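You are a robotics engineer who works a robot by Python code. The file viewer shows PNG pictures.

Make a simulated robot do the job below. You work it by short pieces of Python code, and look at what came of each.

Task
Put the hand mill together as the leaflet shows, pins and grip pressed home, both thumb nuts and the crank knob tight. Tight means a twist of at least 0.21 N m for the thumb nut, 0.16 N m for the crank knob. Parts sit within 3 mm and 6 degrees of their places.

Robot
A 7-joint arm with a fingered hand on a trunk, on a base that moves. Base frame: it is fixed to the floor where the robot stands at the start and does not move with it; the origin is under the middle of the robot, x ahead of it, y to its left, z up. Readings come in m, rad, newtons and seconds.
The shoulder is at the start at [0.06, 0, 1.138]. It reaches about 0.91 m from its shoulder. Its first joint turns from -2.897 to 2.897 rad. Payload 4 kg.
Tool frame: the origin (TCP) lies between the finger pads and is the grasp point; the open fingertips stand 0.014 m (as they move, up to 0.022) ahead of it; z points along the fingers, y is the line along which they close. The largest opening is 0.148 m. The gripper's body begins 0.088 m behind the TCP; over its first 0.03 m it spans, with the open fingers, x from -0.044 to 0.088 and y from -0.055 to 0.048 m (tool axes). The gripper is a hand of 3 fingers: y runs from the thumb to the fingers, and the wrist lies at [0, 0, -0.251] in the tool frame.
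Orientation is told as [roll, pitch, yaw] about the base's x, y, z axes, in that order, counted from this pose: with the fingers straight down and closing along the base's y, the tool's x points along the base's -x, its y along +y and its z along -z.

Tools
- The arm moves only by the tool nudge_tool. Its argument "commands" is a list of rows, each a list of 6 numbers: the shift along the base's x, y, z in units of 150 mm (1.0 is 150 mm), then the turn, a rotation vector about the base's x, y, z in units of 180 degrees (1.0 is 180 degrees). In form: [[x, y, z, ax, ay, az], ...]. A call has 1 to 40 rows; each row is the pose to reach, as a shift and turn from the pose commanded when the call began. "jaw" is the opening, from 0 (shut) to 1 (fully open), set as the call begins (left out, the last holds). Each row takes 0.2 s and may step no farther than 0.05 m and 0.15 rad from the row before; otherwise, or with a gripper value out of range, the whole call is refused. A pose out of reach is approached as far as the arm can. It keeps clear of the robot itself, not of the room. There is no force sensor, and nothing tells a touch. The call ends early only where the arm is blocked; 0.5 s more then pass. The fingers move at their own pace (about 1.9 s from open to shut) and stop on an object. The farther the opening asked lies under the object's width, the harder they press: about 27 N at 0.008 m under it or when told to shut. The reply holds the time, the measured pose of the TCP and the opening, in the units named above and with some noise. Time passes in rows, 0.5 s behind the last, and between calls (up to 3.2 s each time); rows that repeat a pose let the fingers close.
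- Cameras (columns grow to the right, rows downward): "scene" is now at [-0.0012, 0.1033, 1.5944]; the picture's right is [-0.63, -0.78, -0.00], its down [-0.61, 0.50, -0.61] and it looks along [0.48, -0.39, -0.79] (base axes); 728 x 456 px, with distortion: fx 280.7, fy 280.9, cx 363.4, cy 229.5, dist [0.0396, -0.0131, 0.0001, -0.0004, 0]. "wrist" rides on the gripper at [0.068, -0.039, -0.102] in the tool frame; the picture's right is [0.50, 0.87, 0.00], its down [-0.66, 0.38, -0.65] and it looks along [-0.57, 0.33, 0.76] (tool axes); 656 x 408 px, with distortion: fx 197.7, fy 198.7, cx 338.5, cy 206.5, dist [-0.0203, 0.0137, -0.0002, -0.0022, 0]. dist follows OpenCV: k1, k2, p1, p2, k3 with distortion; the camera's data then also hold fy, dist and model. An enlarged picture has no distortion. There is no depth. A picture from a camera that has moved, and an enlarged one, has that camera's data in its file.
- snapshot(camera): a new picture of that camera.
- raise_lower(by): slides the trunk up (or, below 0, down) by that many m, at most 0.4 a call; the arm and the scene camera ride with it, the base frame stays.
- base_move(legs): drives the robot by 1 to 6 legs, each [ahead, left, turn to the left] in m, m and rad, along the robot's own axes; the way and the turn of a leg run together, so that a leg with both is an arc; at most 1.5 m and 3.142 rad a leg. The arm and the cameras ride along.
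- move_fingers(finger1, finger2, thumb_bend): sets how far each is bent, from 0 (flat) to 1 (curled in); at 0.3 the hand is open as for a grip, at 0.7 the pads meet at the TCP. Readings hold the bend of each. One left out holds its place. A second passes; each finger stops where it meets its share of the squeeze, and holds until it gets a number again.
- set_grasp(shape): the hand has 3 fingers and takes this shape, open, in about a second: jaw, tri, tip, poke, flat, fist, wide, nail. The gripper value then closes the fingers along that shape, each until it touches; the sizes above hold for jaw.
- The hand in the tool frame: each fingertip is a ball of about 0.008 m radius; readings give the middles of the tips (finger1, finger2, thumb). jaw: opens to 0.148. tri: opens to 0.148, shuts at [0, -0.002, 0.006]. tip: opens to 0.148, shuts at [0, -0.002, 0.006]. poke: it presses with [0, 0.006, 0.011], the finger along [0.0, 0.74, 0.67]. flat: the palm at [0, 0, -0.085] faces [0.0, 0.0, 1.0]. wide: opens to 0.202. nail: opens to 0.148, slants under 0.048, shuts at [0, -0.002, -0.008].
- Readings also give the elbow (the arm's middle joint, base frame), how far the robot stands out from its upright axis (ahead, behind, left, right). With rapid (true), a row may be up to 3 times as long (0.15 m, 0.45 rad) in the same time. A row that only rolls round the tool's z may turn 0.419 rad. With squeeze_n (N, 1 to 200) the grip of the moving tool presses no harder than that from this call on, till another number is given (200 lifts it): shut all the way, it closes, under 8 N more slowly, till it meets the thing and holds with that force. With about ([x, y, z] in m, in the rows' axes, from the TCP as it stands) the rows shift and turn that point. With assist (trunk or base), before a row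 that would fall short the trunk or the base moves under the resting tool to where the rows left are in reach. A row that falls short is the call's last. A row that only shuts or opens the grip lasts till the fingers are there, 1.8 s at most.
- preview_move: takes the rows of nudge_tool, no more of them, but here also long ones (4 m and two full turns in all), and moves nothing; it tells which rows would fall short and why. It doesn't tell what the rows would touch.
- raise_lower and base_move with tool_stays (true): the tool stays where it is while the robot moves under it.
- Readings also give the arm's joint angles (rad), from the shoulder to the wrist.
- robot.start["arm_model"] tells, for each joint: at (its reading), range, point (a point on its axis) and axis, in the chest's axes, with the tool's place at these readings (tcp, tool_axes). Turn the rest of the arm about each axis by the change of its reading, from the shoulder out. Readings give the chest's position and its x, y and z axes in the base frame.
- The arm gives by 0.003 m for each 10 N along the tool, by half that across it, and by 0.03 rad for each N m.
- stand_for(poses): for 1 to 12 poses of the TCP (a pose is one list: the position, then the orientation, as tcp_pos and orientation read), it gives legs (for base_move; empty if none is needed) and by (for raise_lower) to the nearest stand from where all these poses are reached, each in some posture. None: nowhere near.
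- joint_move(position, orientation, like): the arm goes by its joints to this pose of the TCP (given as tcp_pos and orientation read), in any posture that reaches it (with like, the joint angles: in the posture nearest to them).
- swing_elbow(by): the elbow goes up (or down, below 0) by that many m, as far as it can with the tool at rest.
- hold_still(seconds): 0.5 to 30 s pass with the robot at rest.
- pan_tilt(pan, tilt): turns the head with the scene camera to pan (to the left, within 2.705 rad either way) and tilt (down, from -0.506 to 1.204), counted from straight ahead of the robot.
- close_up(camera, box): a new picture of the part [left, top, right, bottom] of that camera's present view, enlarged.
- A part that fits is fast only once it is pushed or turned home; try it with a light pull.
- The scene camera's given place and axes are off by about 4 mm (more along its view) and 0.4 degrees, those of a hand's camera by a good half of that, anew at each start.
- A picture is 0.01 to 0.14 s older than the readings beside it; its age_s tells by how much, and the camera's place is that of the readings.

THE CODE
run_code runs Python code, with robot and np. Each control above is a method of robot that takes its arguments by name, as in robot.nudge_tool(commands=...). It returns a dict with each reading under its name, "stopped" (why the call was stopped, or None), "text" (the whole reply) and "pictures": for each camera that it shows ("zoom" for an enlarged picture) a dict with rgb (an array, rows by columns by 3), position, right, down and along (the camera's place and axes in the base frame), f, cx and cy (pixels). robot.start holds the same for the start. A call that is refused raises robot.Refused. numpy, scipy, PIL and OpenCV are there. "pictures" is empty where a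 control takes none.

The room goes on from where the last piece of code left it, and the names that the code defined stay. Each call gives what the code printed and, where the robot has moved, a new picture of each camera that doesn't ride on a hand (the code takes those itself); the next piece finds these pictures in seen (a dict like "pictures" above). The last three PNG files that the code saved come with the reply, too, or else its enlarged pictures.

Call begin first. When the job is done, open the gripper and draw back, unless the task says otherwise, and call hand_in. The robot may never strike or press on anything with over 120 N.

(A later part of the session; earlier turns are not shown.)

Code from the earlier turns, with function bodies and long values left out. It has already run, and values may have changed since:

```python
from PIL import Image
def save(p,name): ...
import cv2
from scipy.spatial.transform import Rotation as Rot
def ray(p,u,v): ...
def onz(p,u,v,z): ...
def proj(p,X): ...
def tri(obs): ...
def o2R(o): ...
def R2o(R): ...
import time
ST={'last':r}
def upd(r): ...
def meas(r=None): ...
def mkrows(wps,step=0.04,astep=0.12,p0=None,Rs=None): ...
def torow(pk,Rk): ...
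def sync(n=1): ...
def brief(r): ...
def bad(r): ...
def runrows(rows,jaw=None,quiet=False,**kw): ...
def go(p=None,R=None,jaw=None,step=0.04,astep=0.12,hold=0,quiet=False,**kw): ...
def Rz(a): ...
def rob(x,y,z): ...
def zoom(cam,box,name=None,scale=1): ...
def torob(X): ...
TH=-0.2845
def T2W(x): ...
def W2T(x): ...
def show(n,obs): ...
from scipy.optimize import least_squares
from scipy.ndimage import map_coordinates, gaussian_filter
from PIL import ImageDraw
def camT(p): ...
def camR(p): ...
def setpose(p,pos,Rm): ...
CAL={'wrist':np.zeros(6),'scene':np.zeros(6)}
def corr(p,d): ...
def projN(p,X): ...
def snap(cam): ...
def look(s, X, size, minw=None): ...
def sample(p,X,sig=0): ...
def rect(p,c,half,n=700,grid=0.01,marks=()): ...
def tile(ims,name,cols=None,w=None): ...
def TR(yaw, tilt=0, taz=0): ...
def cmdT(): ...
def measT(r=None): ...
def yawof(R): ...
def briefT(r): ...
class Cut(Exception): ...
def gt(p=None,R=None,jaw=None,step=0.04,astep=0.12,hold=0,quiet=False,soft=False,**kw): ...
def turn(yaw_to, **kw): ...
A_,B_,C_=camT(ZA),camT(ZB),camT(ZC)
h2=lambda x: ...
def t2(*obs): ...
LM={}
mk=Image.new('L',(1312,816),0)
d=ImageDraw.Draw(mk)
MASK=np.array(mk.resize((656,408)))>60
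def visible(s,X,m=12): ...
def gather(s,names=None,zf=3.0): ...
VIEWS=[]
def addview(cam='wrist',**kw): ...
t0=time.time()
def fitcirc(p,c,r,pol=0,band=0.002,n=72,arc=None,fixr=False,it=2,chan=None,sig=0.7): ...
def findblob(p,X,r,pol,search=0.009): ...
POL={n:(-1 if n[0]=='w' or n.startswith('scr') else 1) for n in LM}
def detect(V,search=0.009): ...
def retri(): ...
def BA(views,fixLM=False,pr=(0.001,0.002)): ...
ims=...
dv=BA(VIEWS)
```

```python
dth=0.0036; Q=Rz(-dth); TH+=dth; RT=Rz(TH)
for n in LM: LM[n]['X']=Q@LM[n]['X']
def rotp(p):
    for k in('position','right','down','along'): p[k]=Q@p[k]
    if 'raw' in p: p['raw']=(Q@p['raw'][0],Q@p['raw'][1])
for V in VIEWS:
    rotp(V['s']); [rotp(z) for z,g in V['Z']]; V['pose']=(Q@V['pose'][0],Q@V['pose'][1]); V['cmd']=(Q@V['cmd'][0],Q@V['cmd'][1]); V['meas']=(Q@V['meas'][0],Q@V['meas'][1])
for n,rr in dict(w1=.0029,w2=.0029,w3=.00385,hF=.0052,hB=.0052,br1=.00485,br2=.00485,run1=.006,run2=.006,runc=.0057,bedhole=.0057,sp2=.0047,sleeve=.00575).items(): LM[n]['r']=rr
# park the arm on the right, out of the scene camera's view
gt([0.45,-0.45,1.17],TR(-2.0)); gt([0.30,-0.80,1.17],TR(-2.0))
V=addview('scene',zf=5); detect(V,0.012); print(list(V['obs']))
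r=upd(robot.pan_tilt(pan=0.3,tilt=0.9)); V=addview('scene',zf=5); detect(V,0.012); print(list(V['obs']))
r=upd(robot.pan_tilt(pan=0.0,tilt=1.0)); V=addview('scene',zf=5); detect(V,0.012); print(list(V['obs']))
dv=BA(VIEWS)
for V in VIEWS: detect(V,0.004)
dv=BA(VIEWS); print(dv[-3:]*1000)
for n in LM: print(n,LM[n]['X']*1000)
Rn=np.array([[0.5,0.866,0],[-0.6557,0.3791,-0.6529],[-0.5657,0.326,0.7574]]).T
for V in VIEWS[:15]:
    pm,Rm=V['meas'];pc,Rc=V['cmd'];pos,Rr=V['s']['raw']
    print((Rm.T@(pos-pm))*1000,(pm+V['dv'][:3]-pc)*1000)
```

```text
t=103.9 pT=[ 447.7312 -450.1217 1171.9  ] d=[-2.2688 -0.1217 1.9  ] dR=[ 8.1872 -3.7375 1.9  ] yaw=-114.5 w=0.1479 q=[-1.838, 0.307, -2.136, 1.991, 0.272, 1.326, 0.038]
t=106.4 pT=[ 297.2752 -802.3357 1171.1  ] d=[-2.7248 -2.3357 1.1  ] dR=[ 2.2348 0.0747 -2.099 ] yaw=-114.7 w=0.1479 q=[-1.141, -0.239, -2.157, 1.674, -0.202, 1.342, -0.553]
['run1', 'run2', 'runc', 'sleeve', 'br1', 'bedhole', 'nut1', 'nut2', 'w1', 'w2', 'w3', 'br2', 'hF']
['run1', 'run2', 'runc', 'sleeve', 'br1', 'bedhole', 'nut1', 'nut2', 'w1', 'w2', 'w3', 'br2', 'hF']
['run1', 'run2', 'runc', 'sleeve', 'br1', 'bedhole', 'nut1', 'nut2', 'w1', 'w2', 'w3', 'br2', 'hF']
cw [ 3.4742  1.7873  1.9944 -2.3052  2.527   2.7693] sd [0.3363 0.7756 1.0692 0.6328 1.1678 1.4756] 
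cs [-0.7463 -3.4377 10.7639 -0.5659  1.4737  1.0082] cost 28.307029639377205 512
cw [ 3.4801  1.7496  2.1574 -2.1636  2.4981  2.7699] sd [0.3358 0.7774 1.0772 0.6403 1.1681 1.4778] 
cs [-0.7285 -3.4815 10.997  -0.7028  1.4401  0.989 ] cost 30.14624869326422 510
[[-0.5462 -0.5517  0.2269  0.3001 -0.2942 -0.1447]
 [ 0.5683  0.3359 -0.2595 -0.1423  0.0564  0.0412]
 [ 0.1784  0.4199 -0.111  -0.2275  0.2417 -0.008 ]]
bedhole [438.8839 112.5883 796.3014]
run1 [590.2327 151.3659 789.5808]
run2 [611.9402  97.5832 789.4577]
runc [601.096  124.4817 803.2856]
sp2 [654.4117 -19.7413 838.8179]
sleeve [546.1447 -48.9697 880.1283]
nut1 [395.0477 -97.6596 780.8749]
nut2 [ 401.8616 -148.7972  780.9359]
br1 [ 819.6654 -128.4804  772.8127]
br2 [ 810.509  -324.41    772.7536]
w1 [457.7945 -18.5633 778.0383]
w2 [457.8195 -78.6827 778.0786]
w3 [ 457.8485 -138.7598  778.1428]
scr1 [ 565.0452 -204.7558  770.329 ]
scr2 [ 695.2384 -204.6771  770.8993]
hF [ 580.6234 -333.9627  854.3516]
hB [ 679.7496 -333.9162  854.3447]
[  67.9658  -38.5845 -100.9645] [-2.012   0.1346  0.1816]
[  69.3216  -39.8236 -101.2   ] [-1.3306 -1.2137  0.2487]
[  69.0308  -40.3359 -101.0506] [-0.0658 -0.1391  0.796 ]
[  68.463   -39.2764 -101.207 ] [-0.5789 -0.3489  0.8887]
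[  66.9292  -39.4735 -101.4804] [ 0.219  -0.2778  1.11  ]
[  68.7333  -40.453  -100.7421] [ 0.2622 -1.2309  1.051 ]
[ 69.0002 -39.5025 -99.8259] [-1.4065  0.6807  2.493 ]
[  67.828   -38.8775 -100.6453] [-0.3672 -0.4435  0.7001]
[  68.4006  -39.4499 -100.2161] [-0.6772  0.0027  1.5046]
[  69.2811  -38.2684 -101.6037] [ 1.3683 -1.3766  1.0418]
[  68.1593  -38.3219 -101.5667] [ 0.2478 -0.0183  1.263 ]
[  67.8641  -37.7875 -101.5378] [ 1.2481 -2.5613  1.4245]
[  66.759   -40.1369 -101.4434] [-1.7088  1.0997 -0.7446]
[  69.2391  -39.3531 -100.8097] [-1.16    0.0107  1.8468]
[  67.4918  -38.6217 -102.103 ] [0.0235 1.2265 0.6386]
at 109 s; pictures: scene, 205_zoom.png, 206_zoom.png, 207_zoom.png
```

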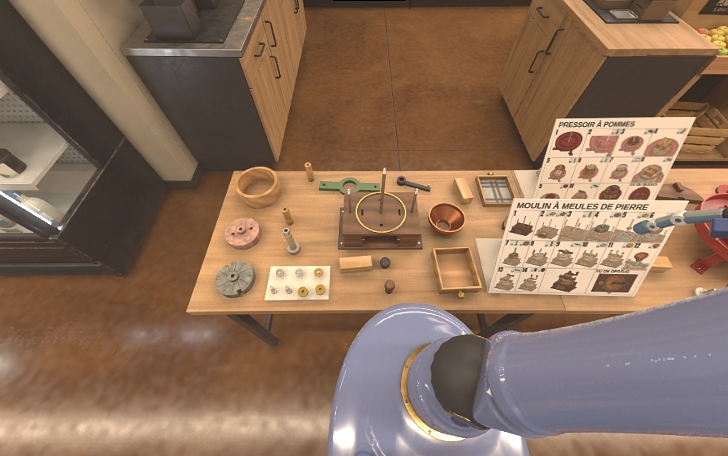

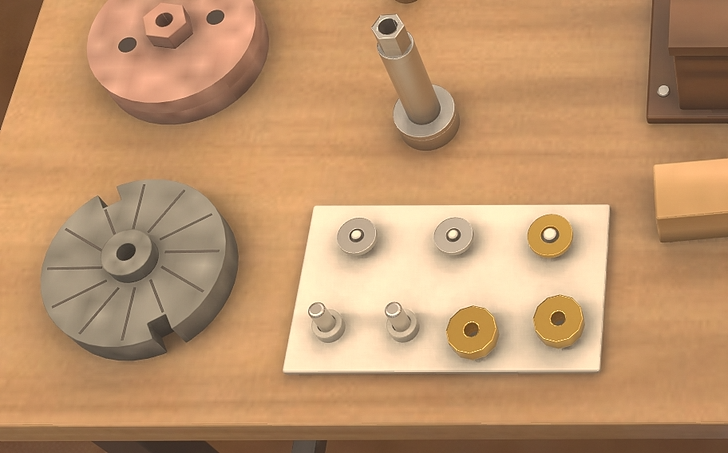

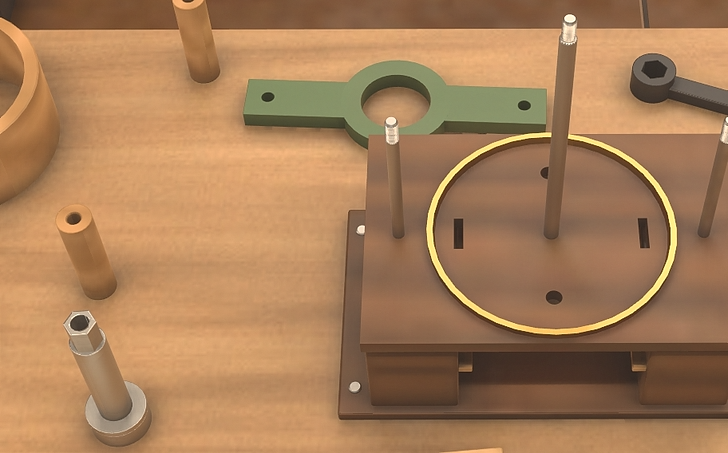

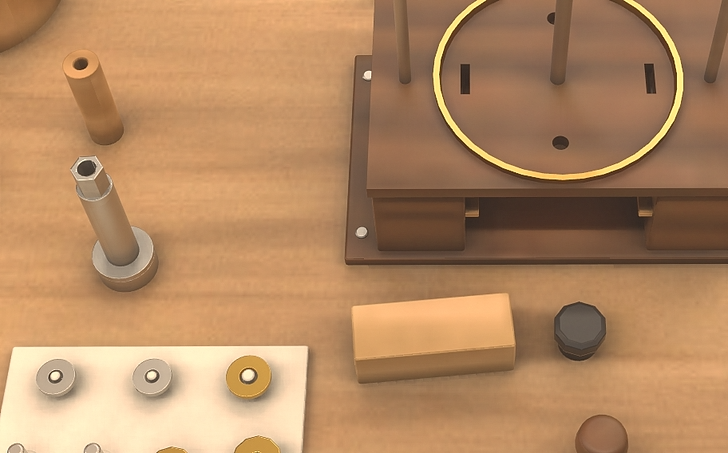

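```python
gt([0.42,-0.55,1.22],TR(-1.57,0.6,3.14))
def setjaw(w,n=1,**kw):
    r=upd(robot.nudge_tool(commands=[[0,0,0,0,0,0]]*n,jaw=float(np.clip(w/0.148,0,1)),**kw)); return r
ims=[]
for w in [0.148,0.12,0.10,0.08,0.06,0.045,0.03,0.02,0.01,0.0]:
    r=setjaw(w,3); print(w,r['grip_width'],r['bend'],r['fingertips'])
    if w in(0.148,0.10,0.045,0.01):
        s=snap('scene'); ims.append(look(s,cmdT()[0]+np.array([0.02,0,0.04]),0.25))
tile(ims,'a.png',cols=2)
ims=[]
r=upd(robot.set_grasp(shape='nail'))
for w in [0.10,0.06,0.045,0.035,0.025,0.01]:
    r=setjaw(w,3); print('nail',w,r['grip_width'],r['bend'],r['fingertips'])
    if w in(0.045,0.025):
        s=snap('scene'); ims.append(look(s,cmdT()[0]+np.array([0.02,0,0.04]),0.25))
r=upd(robot.set_grasp(shape='tri'))
for w in [0.10,0.045,0.01]:
    r=setjaw(w,3); print('tri',w,r['grip_width'],r['bend'],r['fingertips'])
r=upd(robot.set_grasp(shape='tip'))
for w in [0.10,0.045,0.01]:
    r=setjaw(w,3); print('tip',w,r['grip_width'],r['bend'],r['fingertips'])
for sh in ['poke','fist']:
    r=upd(robot.set_grasp(shape=sh)); print(sh,r['grip_width'],r['bend'],r['fingertips'])
    s=snap('scene'); ims.append(look(s,cmdT()[0]+np.array([0.02,0,0.04]),0.25))
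tile(ims,'b.png',cols=2)
r=upd(robot.set_grasp(shape='jaw'))
```

```text
t=110.8 pT=[ 416.4219 -548.6635 1223.2  ] d=[-3.5781 1.3365 3.2  ] dR=[-8.3491 7.001 -0.7025] yaw=-90.1 w=0.1479 q=[-2.112, -0.361, -2.147, 1.536, -0.321, 2.016, -0.017]
0.148 0.1479 [0.3, 0.3, 0.3] [[0.0704, 0.0409, 0.0061], [-0.0709, 0.04, 0.0068], [0.0002, -0.0826, 0.0058]]
0.12 0.1181 [0.38, 0.38, 0.39] [[0.0583, 0.0335, 0.0055], [-0.0573, 0.0338, 0.0052], [0.0, -0.0676, 0.0058]]
0.1 0.0985 [0.43, 0.43, 0.44] [[0.0502, 0.0293, 0.0062], [-0.0498, 0.0292, 0.006], [0.0, -0.0579, 0.0062]]
0.08 0.0796 [0.49, 0.49, 0.48] [[0.0415, 0.024, 0.0056], [-0.0414, 0.0237, 0.0062], [0.0002, -0.0473, 0.0063]]
0.06 0.0584 [0.54, 0.54, 0.54] [[0.0322, 0.0177, 0.0065], [-0.0321, 0.0182, 0.0059], [0.0002, -0.0371, 0.0057]]
0.045 0.0447 [0.58, 0.58, 0.58] [[0.0264, 0.0148, 0.0062], [-0.0261, 0.0148, 0.0057], [0.0006, -0.0293, 0.0062]]
0.03 0.03 [0.62, 0.62, 0.62] [[0.0192, 0.0112, 0.0051], [-0.0184, 0.012, 0.0048], [-0.0002, -0.022, 0.0061]]
0.02 0.0186 [0.65, 0.65, 0.65] [[0.0148, 0.009, 0.0061], [-0.0145, 0.0085, 0.0058], [-0.0001, -0.0182, 0.0058]]
0.01 0.0099 [0.68, 0.68, 0.67] [[0.0112, 0.0059, 0.0057], [-0.011, 0.006, 0.0066], [-0.0004, -0.0126, 0.0063]]
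0.0 0.0 [0.71, 0.71, 0.7] [[0.005, 0.003, 0.0043], [-0.0048, 0.0027, 0.0052], [-0.0001, -0.005, 0.0049]]
nail 0.1 0.0977 [0.43, 0.43, 0.44] [[0.05, 0.0291, 0.0063], [-0.0503, 0.0289, 0.0057], [-0.0008, -0.0583, 0.0051]]
nail 0.06 0.0589 [0.56, 0.56, 0.46] [[0.0313, 0.0193, -0.0011], [-0.0323, 0.0193, -0.0008], [0.0006, -0.0379, -0.0013]]
nail 0.045 0.0471 [0.62, 0.62, 0.5] [[0.0275, 0.0152, -0.0084], [-0.0266, 0.0147, -0.0074], [-0.0004, -0.0315, -0.0078]]
nail 0.035 0.0344 [0.66, 0.65, 0.53] [[0.0225, 0.0112, -0.008], [-0.0228, 0.0129, -0.0091], [-0.0005, -0.0263, -0.0082]]
nail 0.025 0.0245 [0.69, 0.69, 0.56] [[0.017, 0.0098, -0.0085], [-0.0172, 0.0093, -0.008], [-0.0001, -0.0212, -0.0082]]
nail 0.01 0.0105 [0.72, 0.72, 0.61] [[0.0111, 0.0063, -0.0075], [-0.0111, 0.0074, -0.0071], [0.0002, -0.0136, -0.0081]]
tri 0.1 0.0975 [0.43, 0.43, 0.44] [[0.0494, 0.0277, 0.0059], [-0.0499, 0.0291, 0.0058], [0.0004, -0.0581, 0.0064]]
tri 0.045 0.0444 [0.58, 0.58, 0.58] [[0.0257, 0.0156, 0.006], [-0.0261, 0.0149, 0.0062], [-0.0003, -0.0298, 0.0059]]
tri 0.01 0.0089 [0.67, 0.67, 0.68] [[0.0109, 0.0063, 0.0056], [-0.0116, 0.0066, 0.0056], [0.0009, -0.0138, 0.006]]
tip 0.1 0.0978 [0.43, 0.43, 0.45] [[0.0479, 0.0288, 0.0059], [-0.0502, 0.0291, 0.0065], [0.0002, -0.057, 0.0062]]
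tip 0.045 0.0438 [0.58, 0.58, 0.58] [[0.0259, 0.016, 0.0064], [-0.0258, 0.0146, 0.0051], [-0.001, -0.0302, 0.0059]]
tip 0.01 0.008 [0.67, 0.68, 0.68] [[0.0108, 0.0058, 0.0057], [-0.0106, 0.0057, 0.0064], [0.0001, -0.0122, 0.0059]]
poke 0.0 [0.78, 0.78, 0.94] [[0.0151, 0.0091, -0.0297], [-0.0155, 0.0081, -0.0308], [-0.0002, 0.0047, 0.0049]]
fist 0.0 [0.93, 1.0, 1.0] [[-0.0218, -0.0118, -0.0289], [0.016, -0.0155, -0.0533], [0.0006, 0.0452, -0.048]]
at 152 s; pictures: scene, a.png, b.png
```

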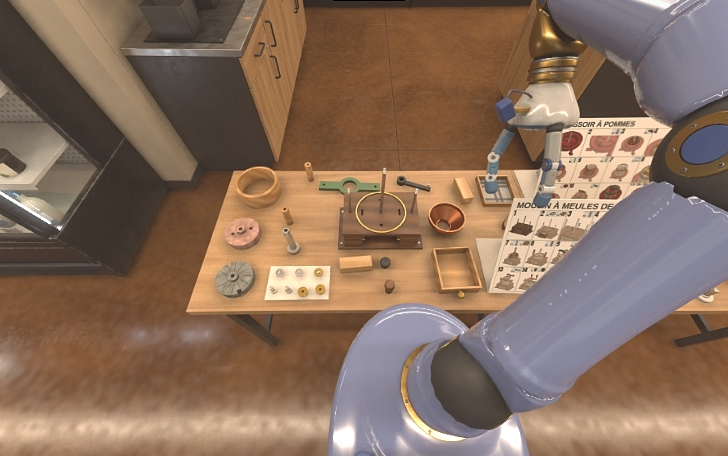

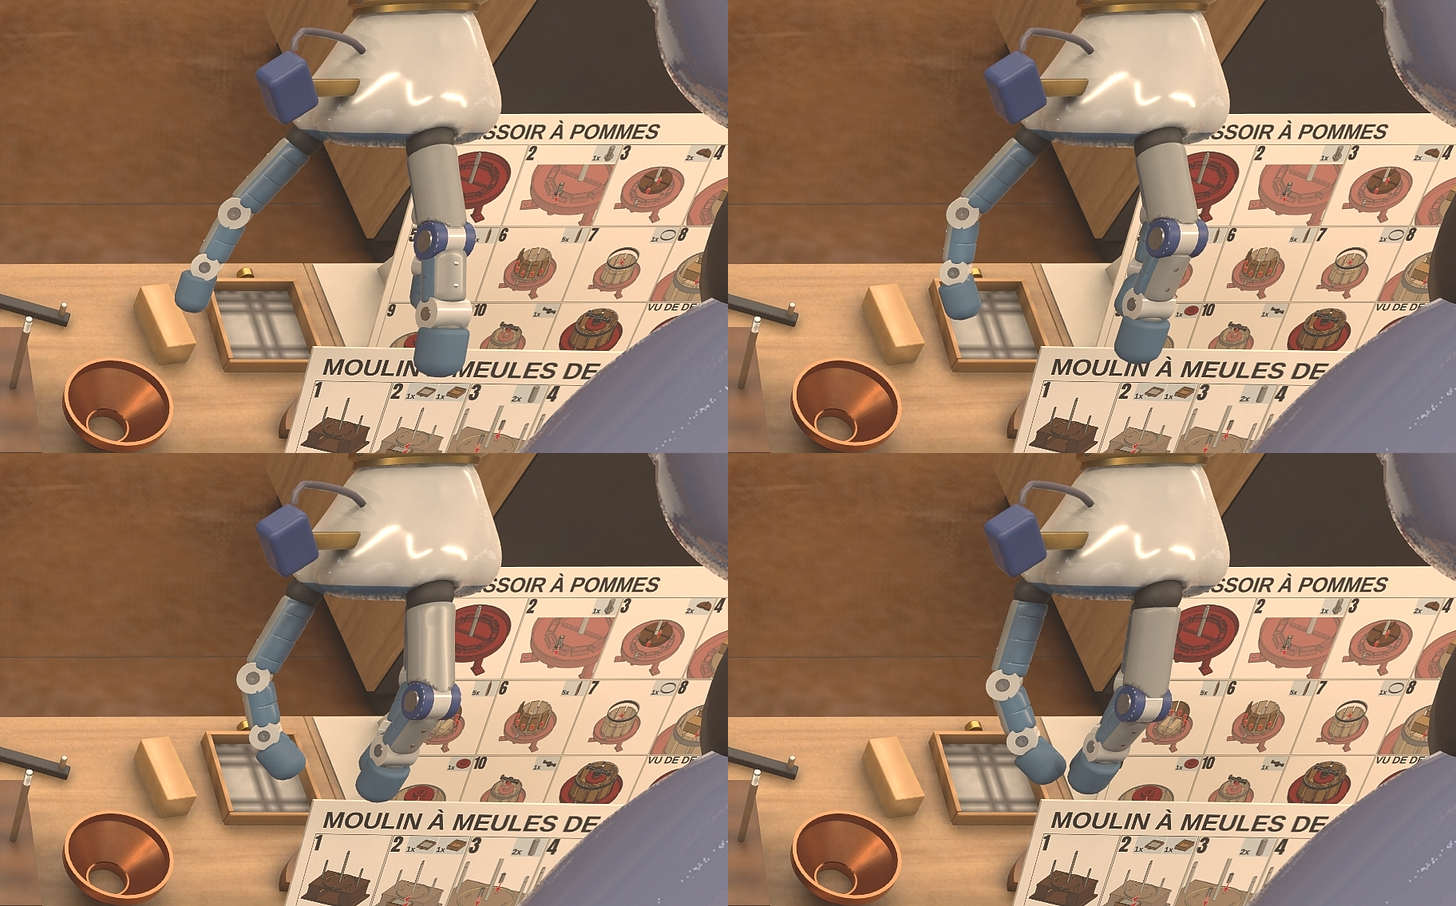

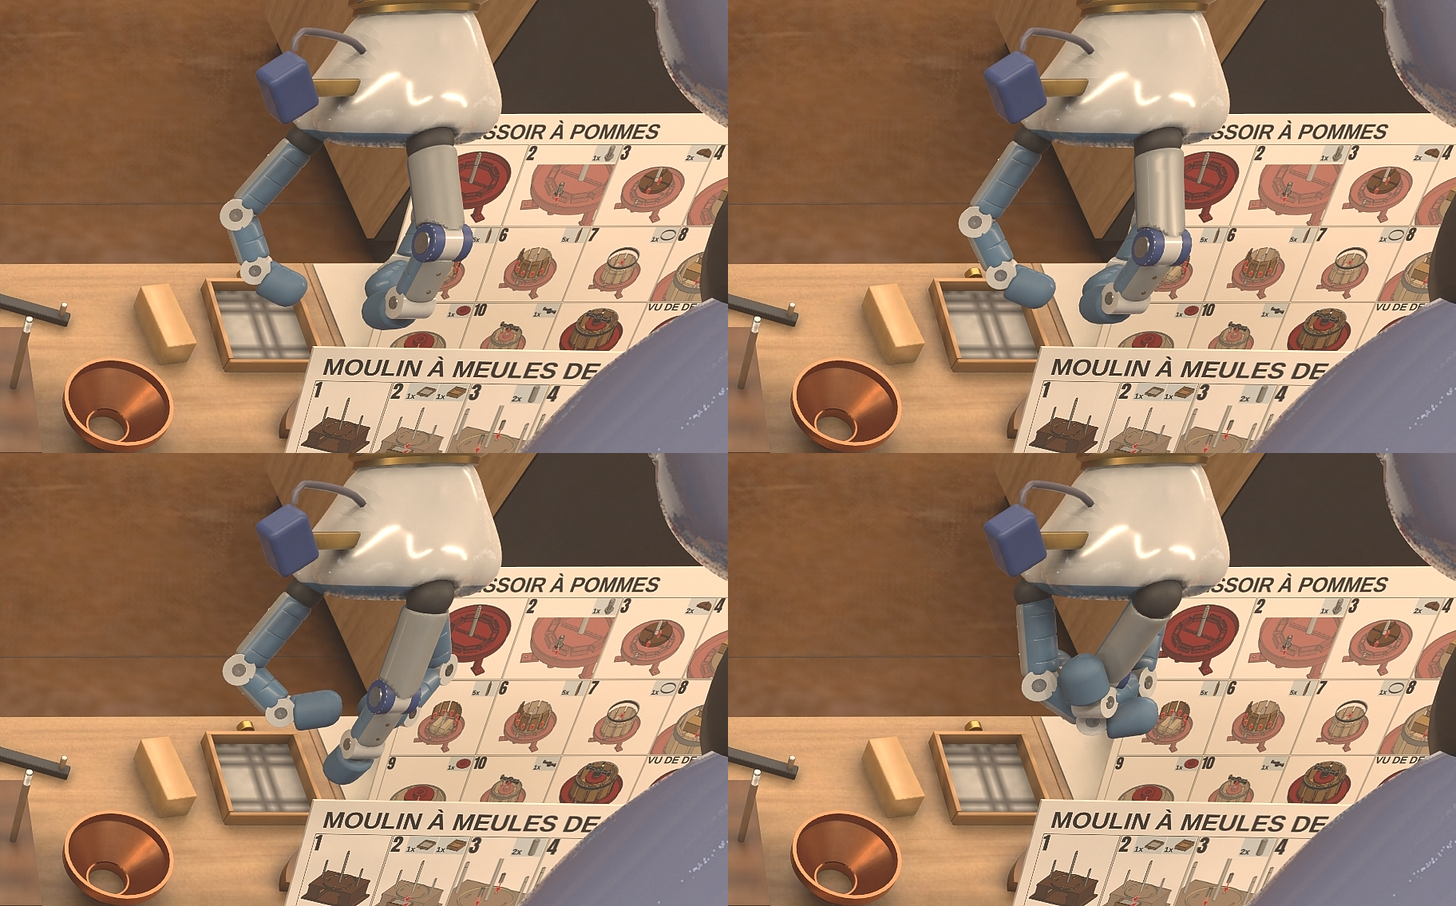

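```python
FP=[]
for b in [0.0,0.1,0.2,0.3,0.4,0.5,0.6,0.7,0.8,0.9,1.0]:
    r=upd(robot.move_fingers(finger1=min(b,0.4),finger2=min(b,0.4),thumb_bend=b)); print(b,r['bend'],r['fingertips']); FP.append((b,r['bend'],r['fingertips']))
r=upd(robot.set_grasp(shape='jaw'))
gt([0.30,-0.80,1.17],TR(-2.0)); gt([0.16,-0.88,1.12],TR(-3.0)); turn(1.05)
BV=[]
for p in [[0.16,-0.88,0.95],[0.16,-0.88,0.78]]:
    gt(p,TR(1.05)); s=snap('wrist'); BV.append(s)
def flip(s): return Image.fromarray(s['rgb'][::-1,::-1])
tile([flip(s) for s in BV],'a.png',cols=1,w=1312)
```

```text
0.0 [0.03, 0.05, 0.0] [[0.0943, 0.0543, -0.0107], [-0.0946, 0.0549, -0.0123], [-0.0013, -0.1118, -0.0154]]
0.1 [0.09, 0.1, 0.05] [[0.0905, 0.0532, -0.0071], [-0.0901, 0.0523, -0.0076], [-0.0001, -0.1033, -0.0085]]
0.2 [0.2, 0.2, 0.1] [[0.0809, 0.047, 0.0001], [-0.0812, 0.0468, 0.0001], [-0.001, -0.0938, 0.0006]]
0.3 [0.3, 0.3, 0.3] [[0.0705, 0.0411, 0.0057], [-0.0715, 0.0411, 0.0062], [0.0, -0.082, 0.0064]]
0.4 [0.4, 0.39, 0.36] [[0.0562, 0.0317, 0.0065], [-0.0572, 0.0321, 0.0065], [0.0, -0.0674, 0.0055]]
0.5 [0.4, 0.4, 0.5] [[0.0562, 0.0317, 0.0065], [-0.0553, 0.0325, 0.0047], [-0.0003, -0.0446, 0.0064]]
0.6 [0.4, 0.4, 0.61] [[0.0562, 0.0317, 0.0065], [-0.0553, 0.0325, 0.0047], [0.0004, -0.0256, 0.0058]]
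0.7 [0.4, 0.4, 0.7] [[0.0562, 0.0317, 0.0065], [-0.0553, 0.0325, 0.0047], [0.0, -0.008, 0.006]]
0.8 [0.4, 0.4, 0.81] [[0.0562, 0.0317, 0.0065], [-0.0553, 0.0325, 0.0047], [0.0, 0.0096, -0.0058]]
0.9 [0.4, 0.4, 0.93] [[0.0562, 0.0317, 0.0065], [-0.0553, 0.0325, 0.0047], [-0.0001, 0.0211, -0.0261]]
1.0 [0.4, 0.4, 1.0] [[0.0562, 0.0317, 0.0065], [-0.0553, 0.0325, 0.0047], [-0.0002, 0.0264, -0.0425]]
t=166.5 pT=[ 299.703 -801.0107 1170.9  ] d=[-0.297 -1.0107 0.9  ] dR=[ 3.2209 -2.574 -0.102 ] yaw=-114.6 w=0.1479 q=[-1.121, -0.243, -2.126, 1.682, -0.206, 1.335, -0.541]
t=168.8 pT=[ 161.8631 -880.9561 1121.9  ] d=[ 1.8631 -0.9561 1.9  ] dR=[ 4.3794 -2.4127 -3.2793] yaw=-172.1 w=0.1479 q=[-0.908, -0.464, -2.169, 1.606, -0.393, 1.286, 0.232]
t=172.2 pT=[ 163.2249 -881.7081 949.6  ] d=[ 3.2249 -1.7081 -0.4  ] dR=[ 3.4686 -1.9922 -1.1  ] yaw=60.1 w=0.1479 q=[-1.04, -0.688, -2.361, 1.833, -0.614, 0.885, 2.637]
t=173.6 pT=[ 160.8913 -882.2773 782.5  ] d=[ 0.8913 -2.2773 2.5  ] dR=[ 3.4686 -1.9922 -1.1  ] yaw=60.1 w=0.1479 q=[-1.178, -1.042, -2.564, 1.791, -0.948, 0.62, 2.866]
at 174 s; pictures: scene, a.png
```

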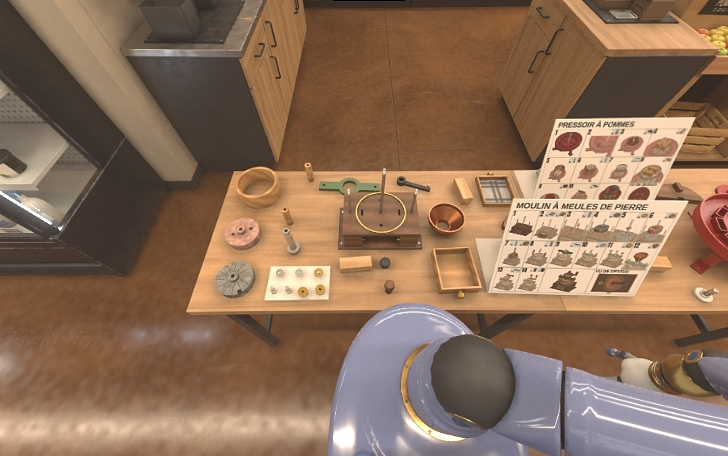

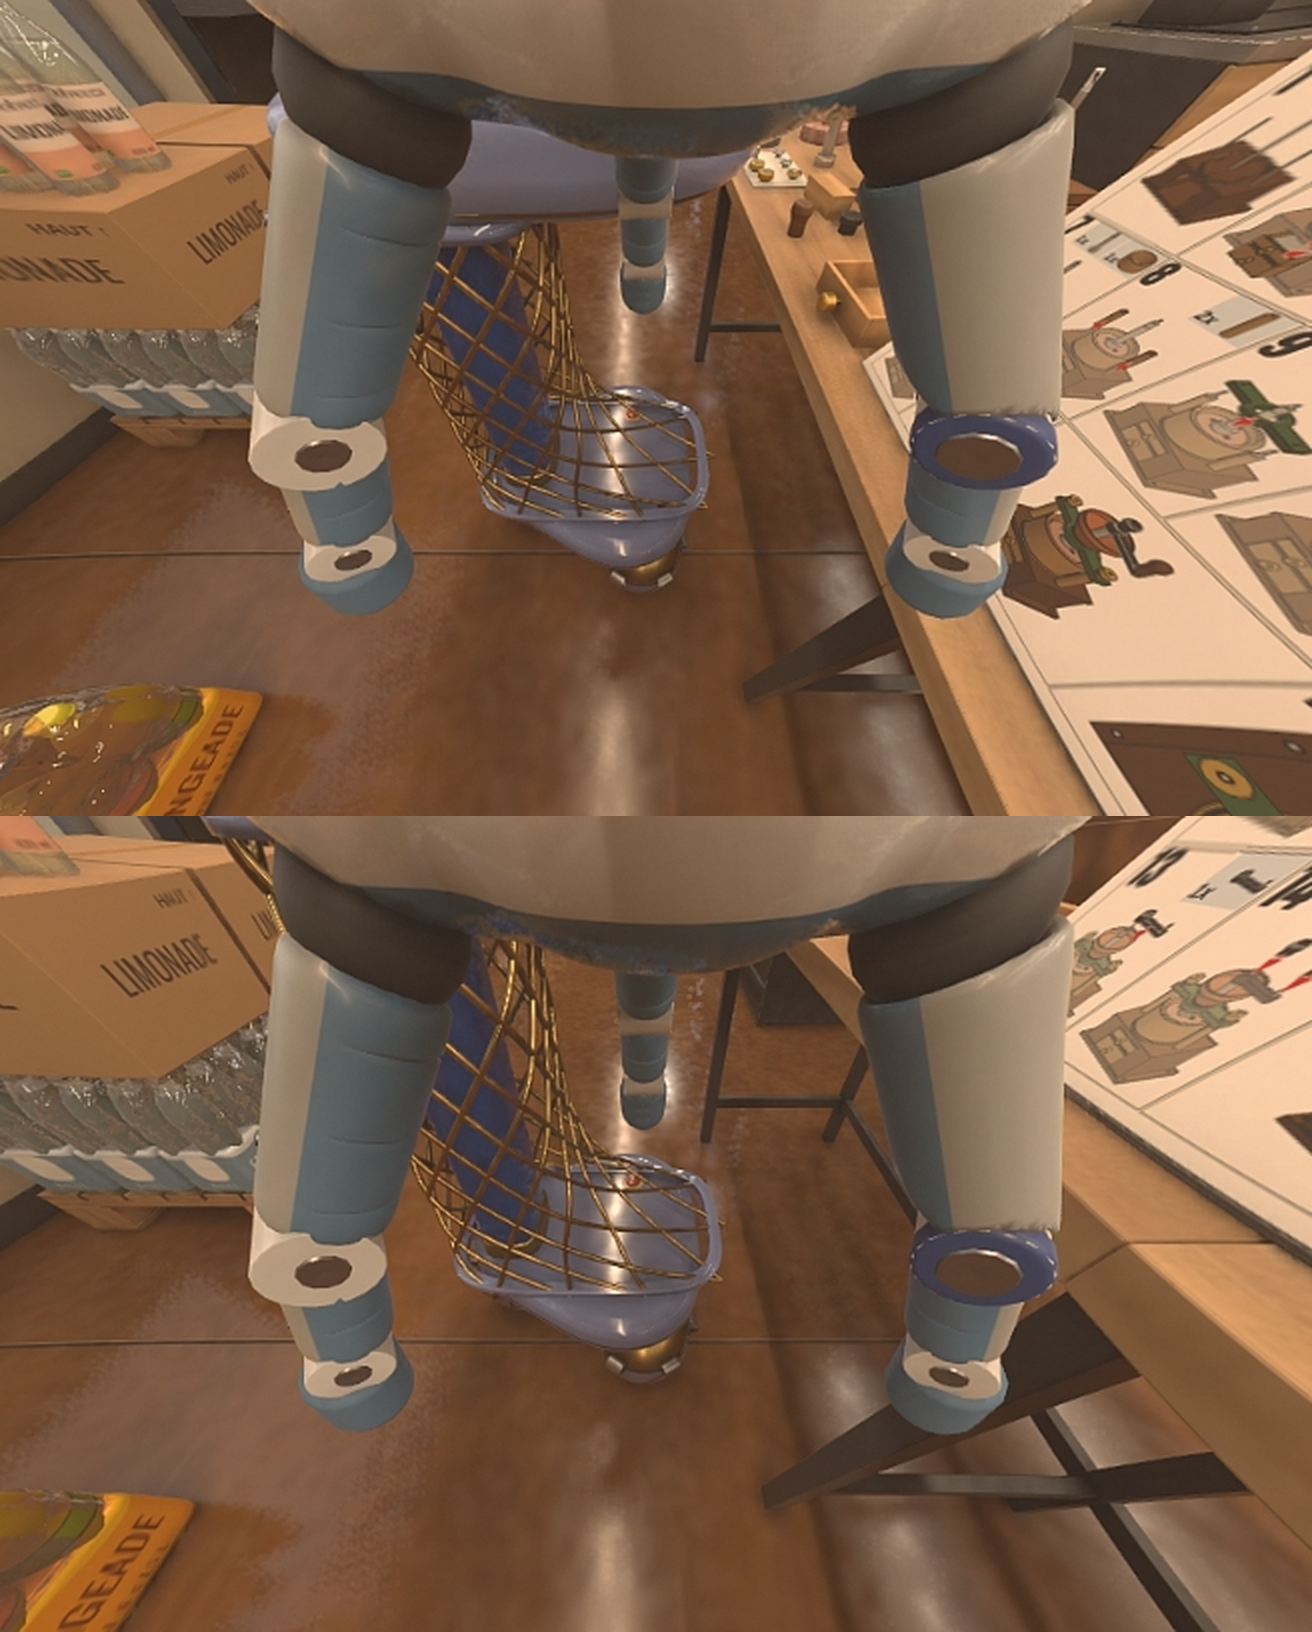

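```python
gt([0.16,-0.86,0.80],TR(1.05,0.55,1.57)); s=snap('wrist'); print(s['position'],s['along'])
def rectv(p,c,e1,e2,h1,h2,res,grid=0.05,lab=(0,2)):
    # plane through c; picture right = e1, up = e2
    c,e1,e2=[np.array(x,float) for x in(c,e1,e2)]
    a=np.arange(-h1,h1,res);b=np.arange(h2,-h2,-res);X=c+a[None,:,None]*e1+b[:,None,None]*e2
    im=np.nan_to_num(sample(p,X)).clip(0,255).astype(np.uint8); im[(X-p['position'])@p['along']<0.01]=0
    I=Image.fromarray(im);d=ImageDraw.Draw(I)
    i1=int(abs(e1).argmax());i2=int(abs(e2).argmax())
    if grid:
        g1=np.arange(np.ceil((c[i1]-h1)/grid),(c[i1]+h1)/grid)*grid;g2=np.arange(np.ceil((c[i2]-h2)/grid),(c[i2]+h2)/grid)*grid
        for g in g1:
            x=((g-c[i1])*e1[i1]+h1)/res; d.text((x-10,2),f'{g*1000:.0f}',fill=(0,255,255))
            for k in g2:
                y=(h2-(k-c[i2])*e2[i2])/res; d.line([x-2,y,x+2,y],fill=(0,255,255)); d.line([x,y-2,x,y+2],fill=(0,255,255))
        for k in g2: d.text((2,(h2-(k-c[i2])*e2[i2])/res-5),f'{k*1000:.0f}',fill=(0,255,255))
    return I
rectv(s,[0.15,-0.428,0.75],[1,0,0],[0,0,1],0.4,0.35,0.0007).save('a.png')
gt([0.16,-0.88,0.95],TR(1.05)); gt([0.16,-0.88,1.15]); turn(-1.2); turn(-2.0)
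```

```text
t=175.6 pT=[ 159.8163 -859.7941 801.6  ] d=[-0.1837 0.2059 1.6  ] dR=[ 4.6284 -6.0202 -1.9217] yaw=60.1 w=0.1479 q=[-1.227, -1.312, -2.456, 1.248, -0.625, 1.384, 2.508]
[ 0.1549 -0.9786  0.8455] [ 0.0002  0.9539 -0.3002]
t=177.1 pT=[ 161.4583 -878.471  950.4  ] d=[1.4583 1.529 0.4  ] dR=[-4.582  6.0832 0.8895] yaw=60.2 w=0.1479 q=[-0.93, -0.747, -2.199, 1.857, -0.757, 0.937, 2.749]
t=178.5 pT=[ 161.6706 -875.5996 1149.4  ] d=[ 1.6706 4.4004 -0.6  ] dR=[-2.4744 3.7253 -0.104 ] yaw=60.2 w=0.1479 q=[-0.791, -0.499, -1.967, 1.569, -0.469, 1.386, 2.531]
at 183 s; pictures: scene, a.png
```

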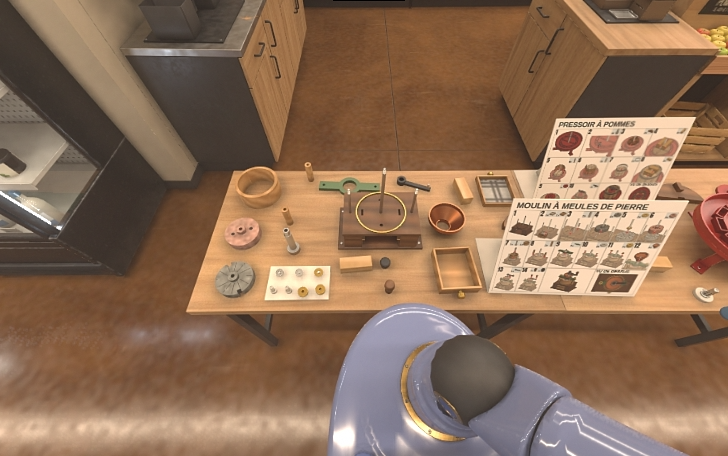

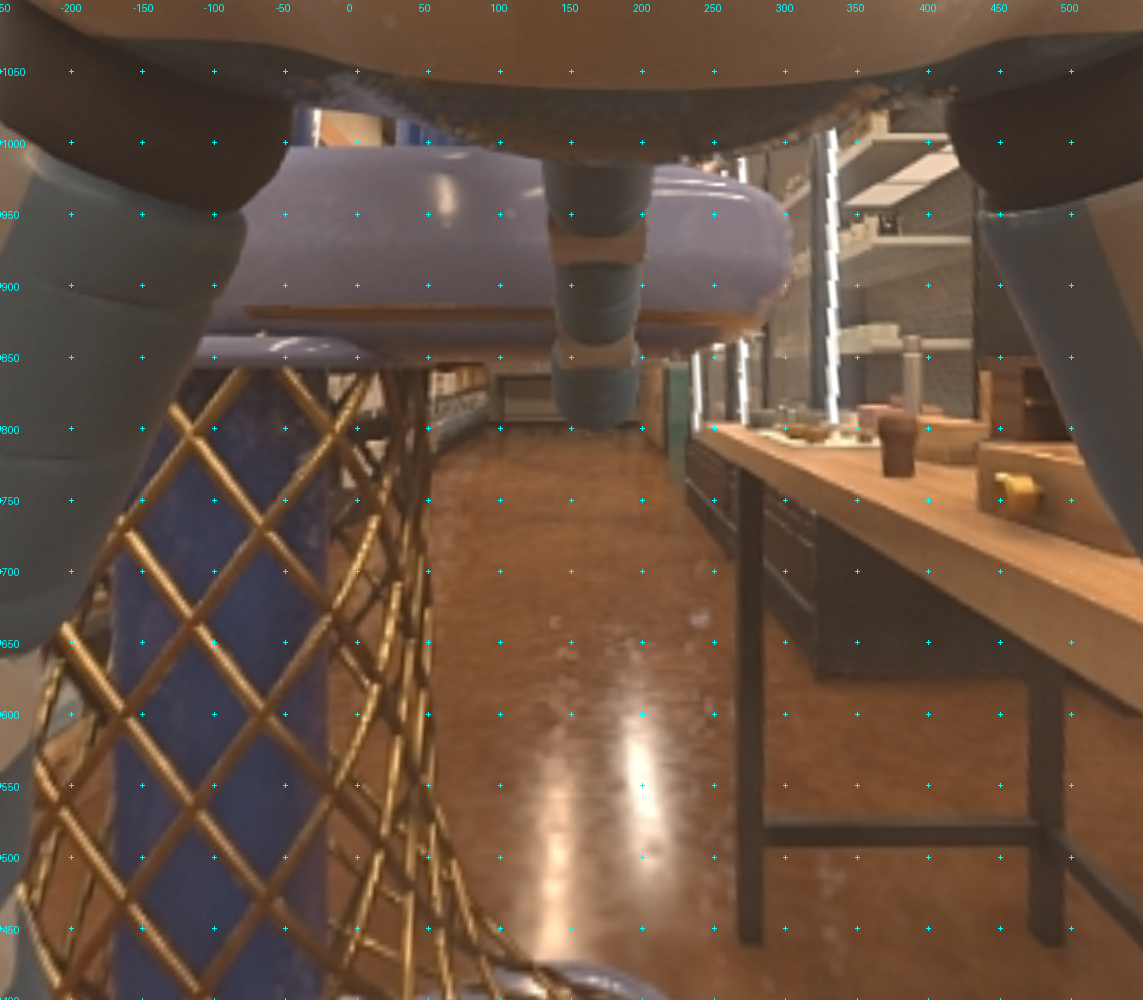

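```python
MN=np.array([[0.5,0.8660254,0],[-0.6559,0.3787,-0.6529],[-0.5654,0.3264,0.7575]]).T
U_,_,Vt_=np.linalg.svd(MN);MN=U_@Vt_; MP=np.array([0.0681,-0.0393,-0.1017])
def tool_from_cam(s):
    Rc=camR(s)@Rot.from_rotvec(CAL['wrist'][3:]).as_matrix().T; pc=s['position']-Rc@CAL['wrist'][:3]
    R=Rc@MN.T; return pc-R@MP,R
def loc(s,names=None,zf=3.0,maxz=4,verbose=True,pr=(0.0006,0.0013)):
    # refine the camera pose of snapshot s against the landmarks
    names=[n for n in (names or LM) if n in LM and visible(s,LM[n]['X'])]
    names=sorted(names,key=lambda n:np.linalg.norm(LM[n]['X']-s['position']))[:10]
    V=dict(s=s,Z=gather(s,names,zf) if names else [],pose=(s['position'],camR(s))); detect(V,0.004)
    ns=list(V['obs'])
    if not ns:
        if verbose: print('loc: no landmarks')
        return s
    X=np.array([LM[n]['X'] for n in ns]);o=np.array([V['obs'][n][0] for n in ns])
    def ps(x): return s['position']+x[:3],Rot.from_rotvec(x[3:]).as_matrix()@camR(s)
    def f(x):
        p,R=ps(x);c=(X-p)@R;e=((c[:,:2]/c[:,2:]-o)*c[:,2:]/0.00012).ravel()
        return np.concatenate([np.sign(e)*np.sqrt(4*np.log1p(e*e/4)),x[:3]/pr[0],x[3:]/pr[1]])
    sol=least_squares(f,np.zeros(6),x_scale=1e-3)
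    q=setpose(s,*ps(sol.x))
    if verbose: print('loc',ns,'dx',(sol.x*1000).round(2),'maxres',abs(sol.fun[:-6]).max().round(1))
    return q
gt([0.30,-0.80,1.17],TR(-2.0));gt([0.45,-0.48,1.15],TR(-2.0));gt([0.46,-0.48,0.96],TR(-2.0),hold=1)
s1=loc(snap('wrist')); d1=look(s1,[0.47,-0.56,0.78],0.2); h1=look(s1,[0.64,-0.55,0.79],0.16); k1=look(s1,[0.46,-0.35,0.78],0.16)
gt([0.47,-0.48,0.96],TR(-0.52),hold=1)
s2=loc(snap('wrist')); d2=look(s2,[0.47,-0.56,0.78],0.2); h2_=look(s2,[0.64,-0.55,0.79],0.16); k2=look(s2,[0.46,-0.35,0.78],0.16); m2=look(s2,[0.55,-0.334,0.81],0.14)
tile([flip(s1),flip(s2)],'a.png'); tile([flip(x) for x in(d1,d2,h1,h2_,k2,m2) if x],'b.png',cols=2)
```

```text
t=184.5 pT=[ 298.1528 -801.7702 1169.3  ] d=[-1.8472 -1.7702 -0.7  ] dR=[ 3.9032 3.7101 -2.095 ] yaw=-114.7 w=0.1479 q=[-0.899, -0.721, -1.456, 1.682, -0.717, 1.567, -0.082]
t=186.7 pT=[ 445.1831 -479.1664 1149.5  ] d=[-4.8169 0.8336 -0.5  ] dR=[-0.9835 2.6519 -2.102 ] yaw=-114.7 w=0.1479 q=[-1.066, -0.279, -1.04, 2.044, -0.255, 1.257, 0.555]
t=188.4 pT=[ 459.5086 -478.6759 961.4  ] d=[-0.4914 1.3241 1.4  ] dR=[ 1.2486 2.7278 -0.1  ] yaw=-114.6 w=0.1479 q=[-0.73, 0.394, -0.998, 2.306, 0.534, 0.689, -0.232]
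loc: no landmarks
t=191.5 pT=[ 468.4703 -480.8778 960.5  ] d=[-1.5297 -0.8778 0.5  ] dR=[-2.4792 3.722  0.904 ] yaw=-29.7 w=0.1479 q=[-0.403, 0.307, -0.618, 2.276, 0.295, 0.635, -1.485]
loc ['hF', 'hB', 'w3'] dx [-1.36 -1.09 -0.55 -1.35  2.06  0.95] maxres 0.4
at 192 s; pictures: scene, a.png, b.png
```

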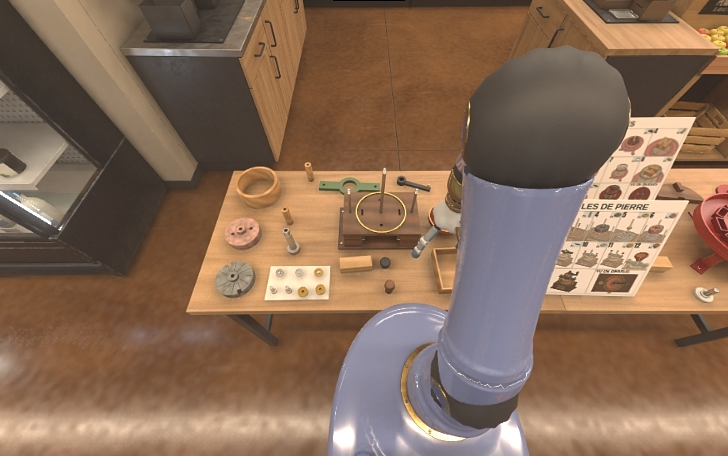

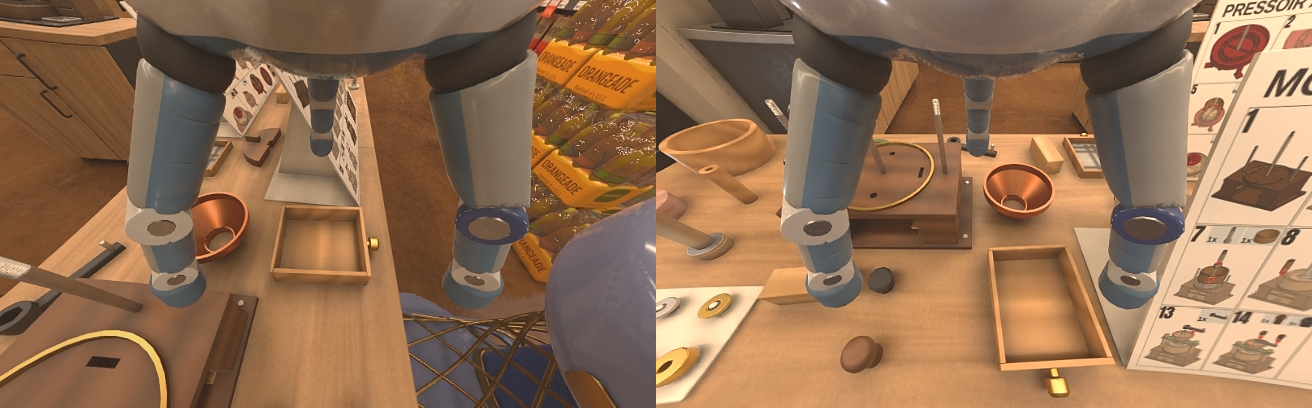

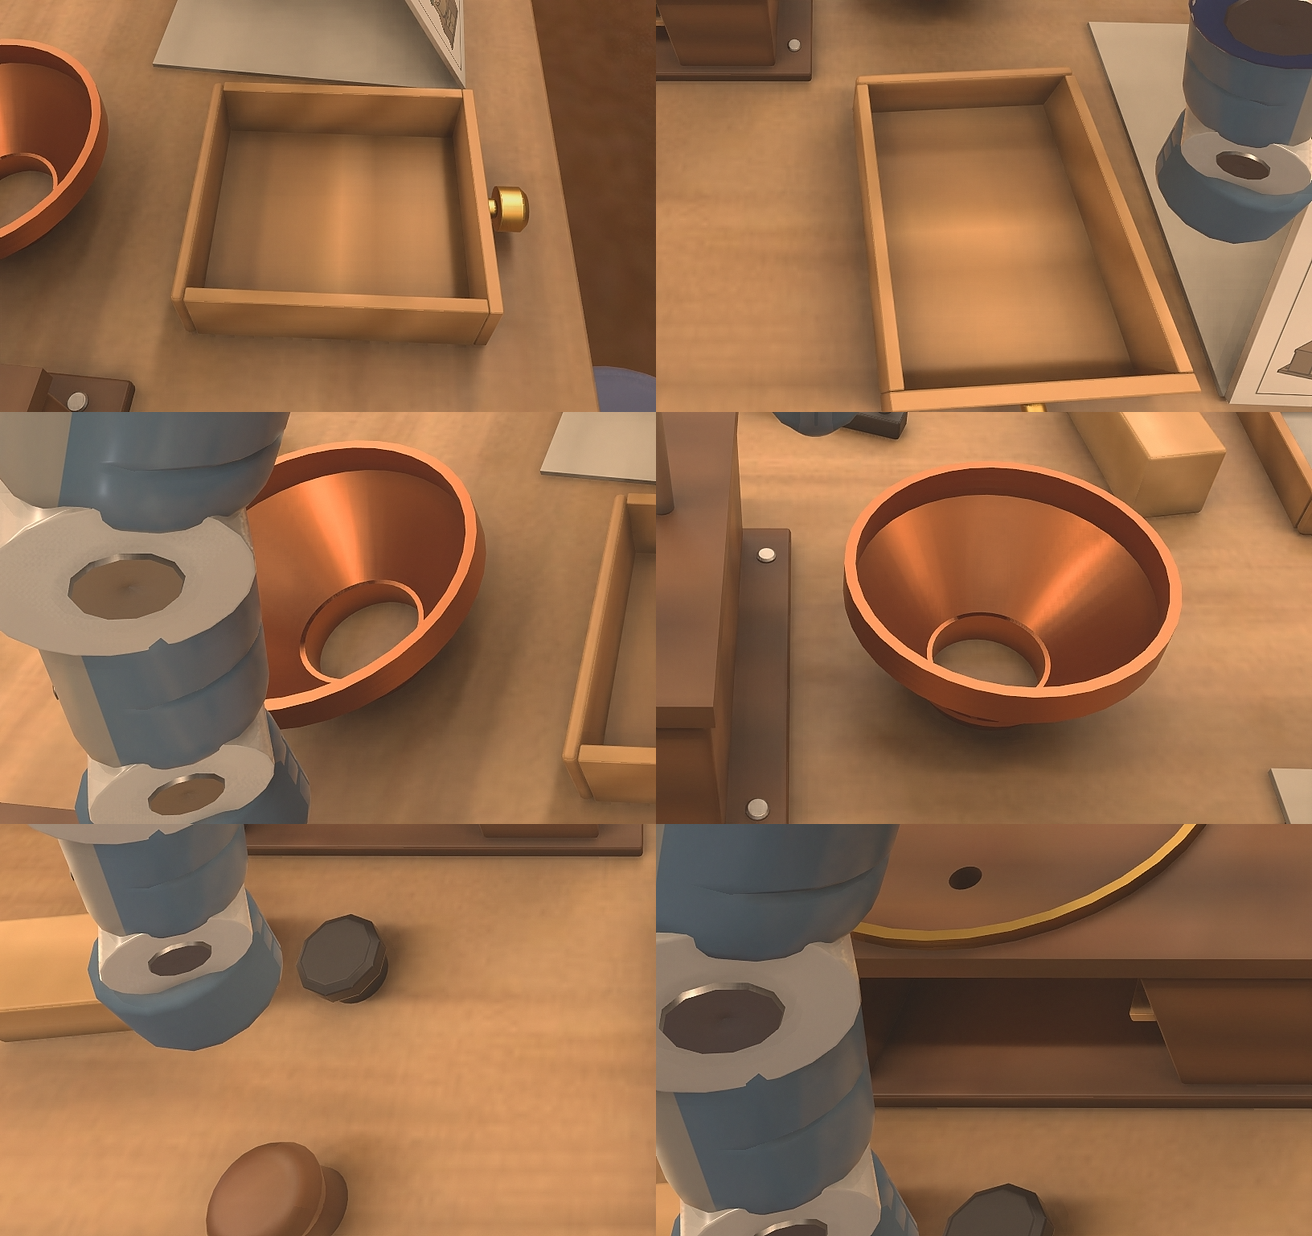

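```python
def drive(u,v,via=None):
    r=ST['last']; c=W2T(r['chest position']); A=np.array(r['chest axes']); h=np.arctan2(A[0][1],A[0][0])
    legs=[];cur=c[:2].copy()
    for tgt in (via or [])+[(u,v)]:
        d=Rz(TH-h)@np.array([tgt[0]-cur[0],tgt[1]-cur[1],0]); legs.append([float(d[0]),float(d[1]),0.]); cur=np.array(tgt)
    if abs(TH-h)>0.012: legs[-1][2]=float(TH-h)
    r=upd(robot.base_move(legs=legs)); sync()
    print('robot',W2T(r['chest position']),'head',np.arctan2(r['chest axes'][0][1],r['chest axes'][0][0])-TH,r['stopped'],briefT(r)); return r
gt([0.48,-0.45,1.0])
drive(-0.01,-0.43)
gt([0.41,-0.334,0.95],TR(-0.52)); gt([0.41,-0.334,0.85],TR(-0.52),hold=1)
s3=loc(snap('wrist')); m3=look(s3,[0.55,-0.334,0.81],0.13)
tile([flip(s3),flip(m3)],'a.png',cols=1,w=1312)
```

```text
t=193.1 pT=[ 478.8358 -447.1837 999.4  ] d=[-1.1642 2.8163 -0.6  ] dR=[-3.7104 5.5886 -2.091 ] yaw=-29.9 w=0.1479 q=[-0.531, 0.22, -0.639, 2.217, 0.185, 0.759, -1.283]
robot [-0.0137 -0.4304  1.1398] head 0.0007459475161100126 None t=194.4 pT=[ 387.2085 -449.5785 1000.5  ] d=[0. 0. 0.] dR=[0. 0. 0.] yaw=-29.8 w=0.1479 q=[-0.531, 0.218, -0.641, 2.218, 0.185, 0.757, -1.283]
t=196.4 pT=[ 412.7778 -335.832  949.5  ] d=[ 2.7778 -1.832 -0.5  ] dR=[-1.1126 4.0942 -0.0955] yaw=-29.8 w=0.1479 q=[-0.667, 0.415, -0.476, 2.133, 0.302, 0.661, -1.066]
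t=197.7 pT=[ 409.8563 -332.1996 848.  ] d=[-0.1437 1.8004 -2.  ] dR=[-2.8482 5.088 -0.0925] yaw=-29.8 w=0.1479 q=[-0.532, 0.66, -0.311, 2.149, 0.489, 0.405, -1.222]
loc ['nut2', 'w2', 'w1', 'run2'] dx [-1.18 -0.37 -0.27  0.75 -1.   -0.92] maxres 1.1
at 198 s; pictures: scene, a.png
```

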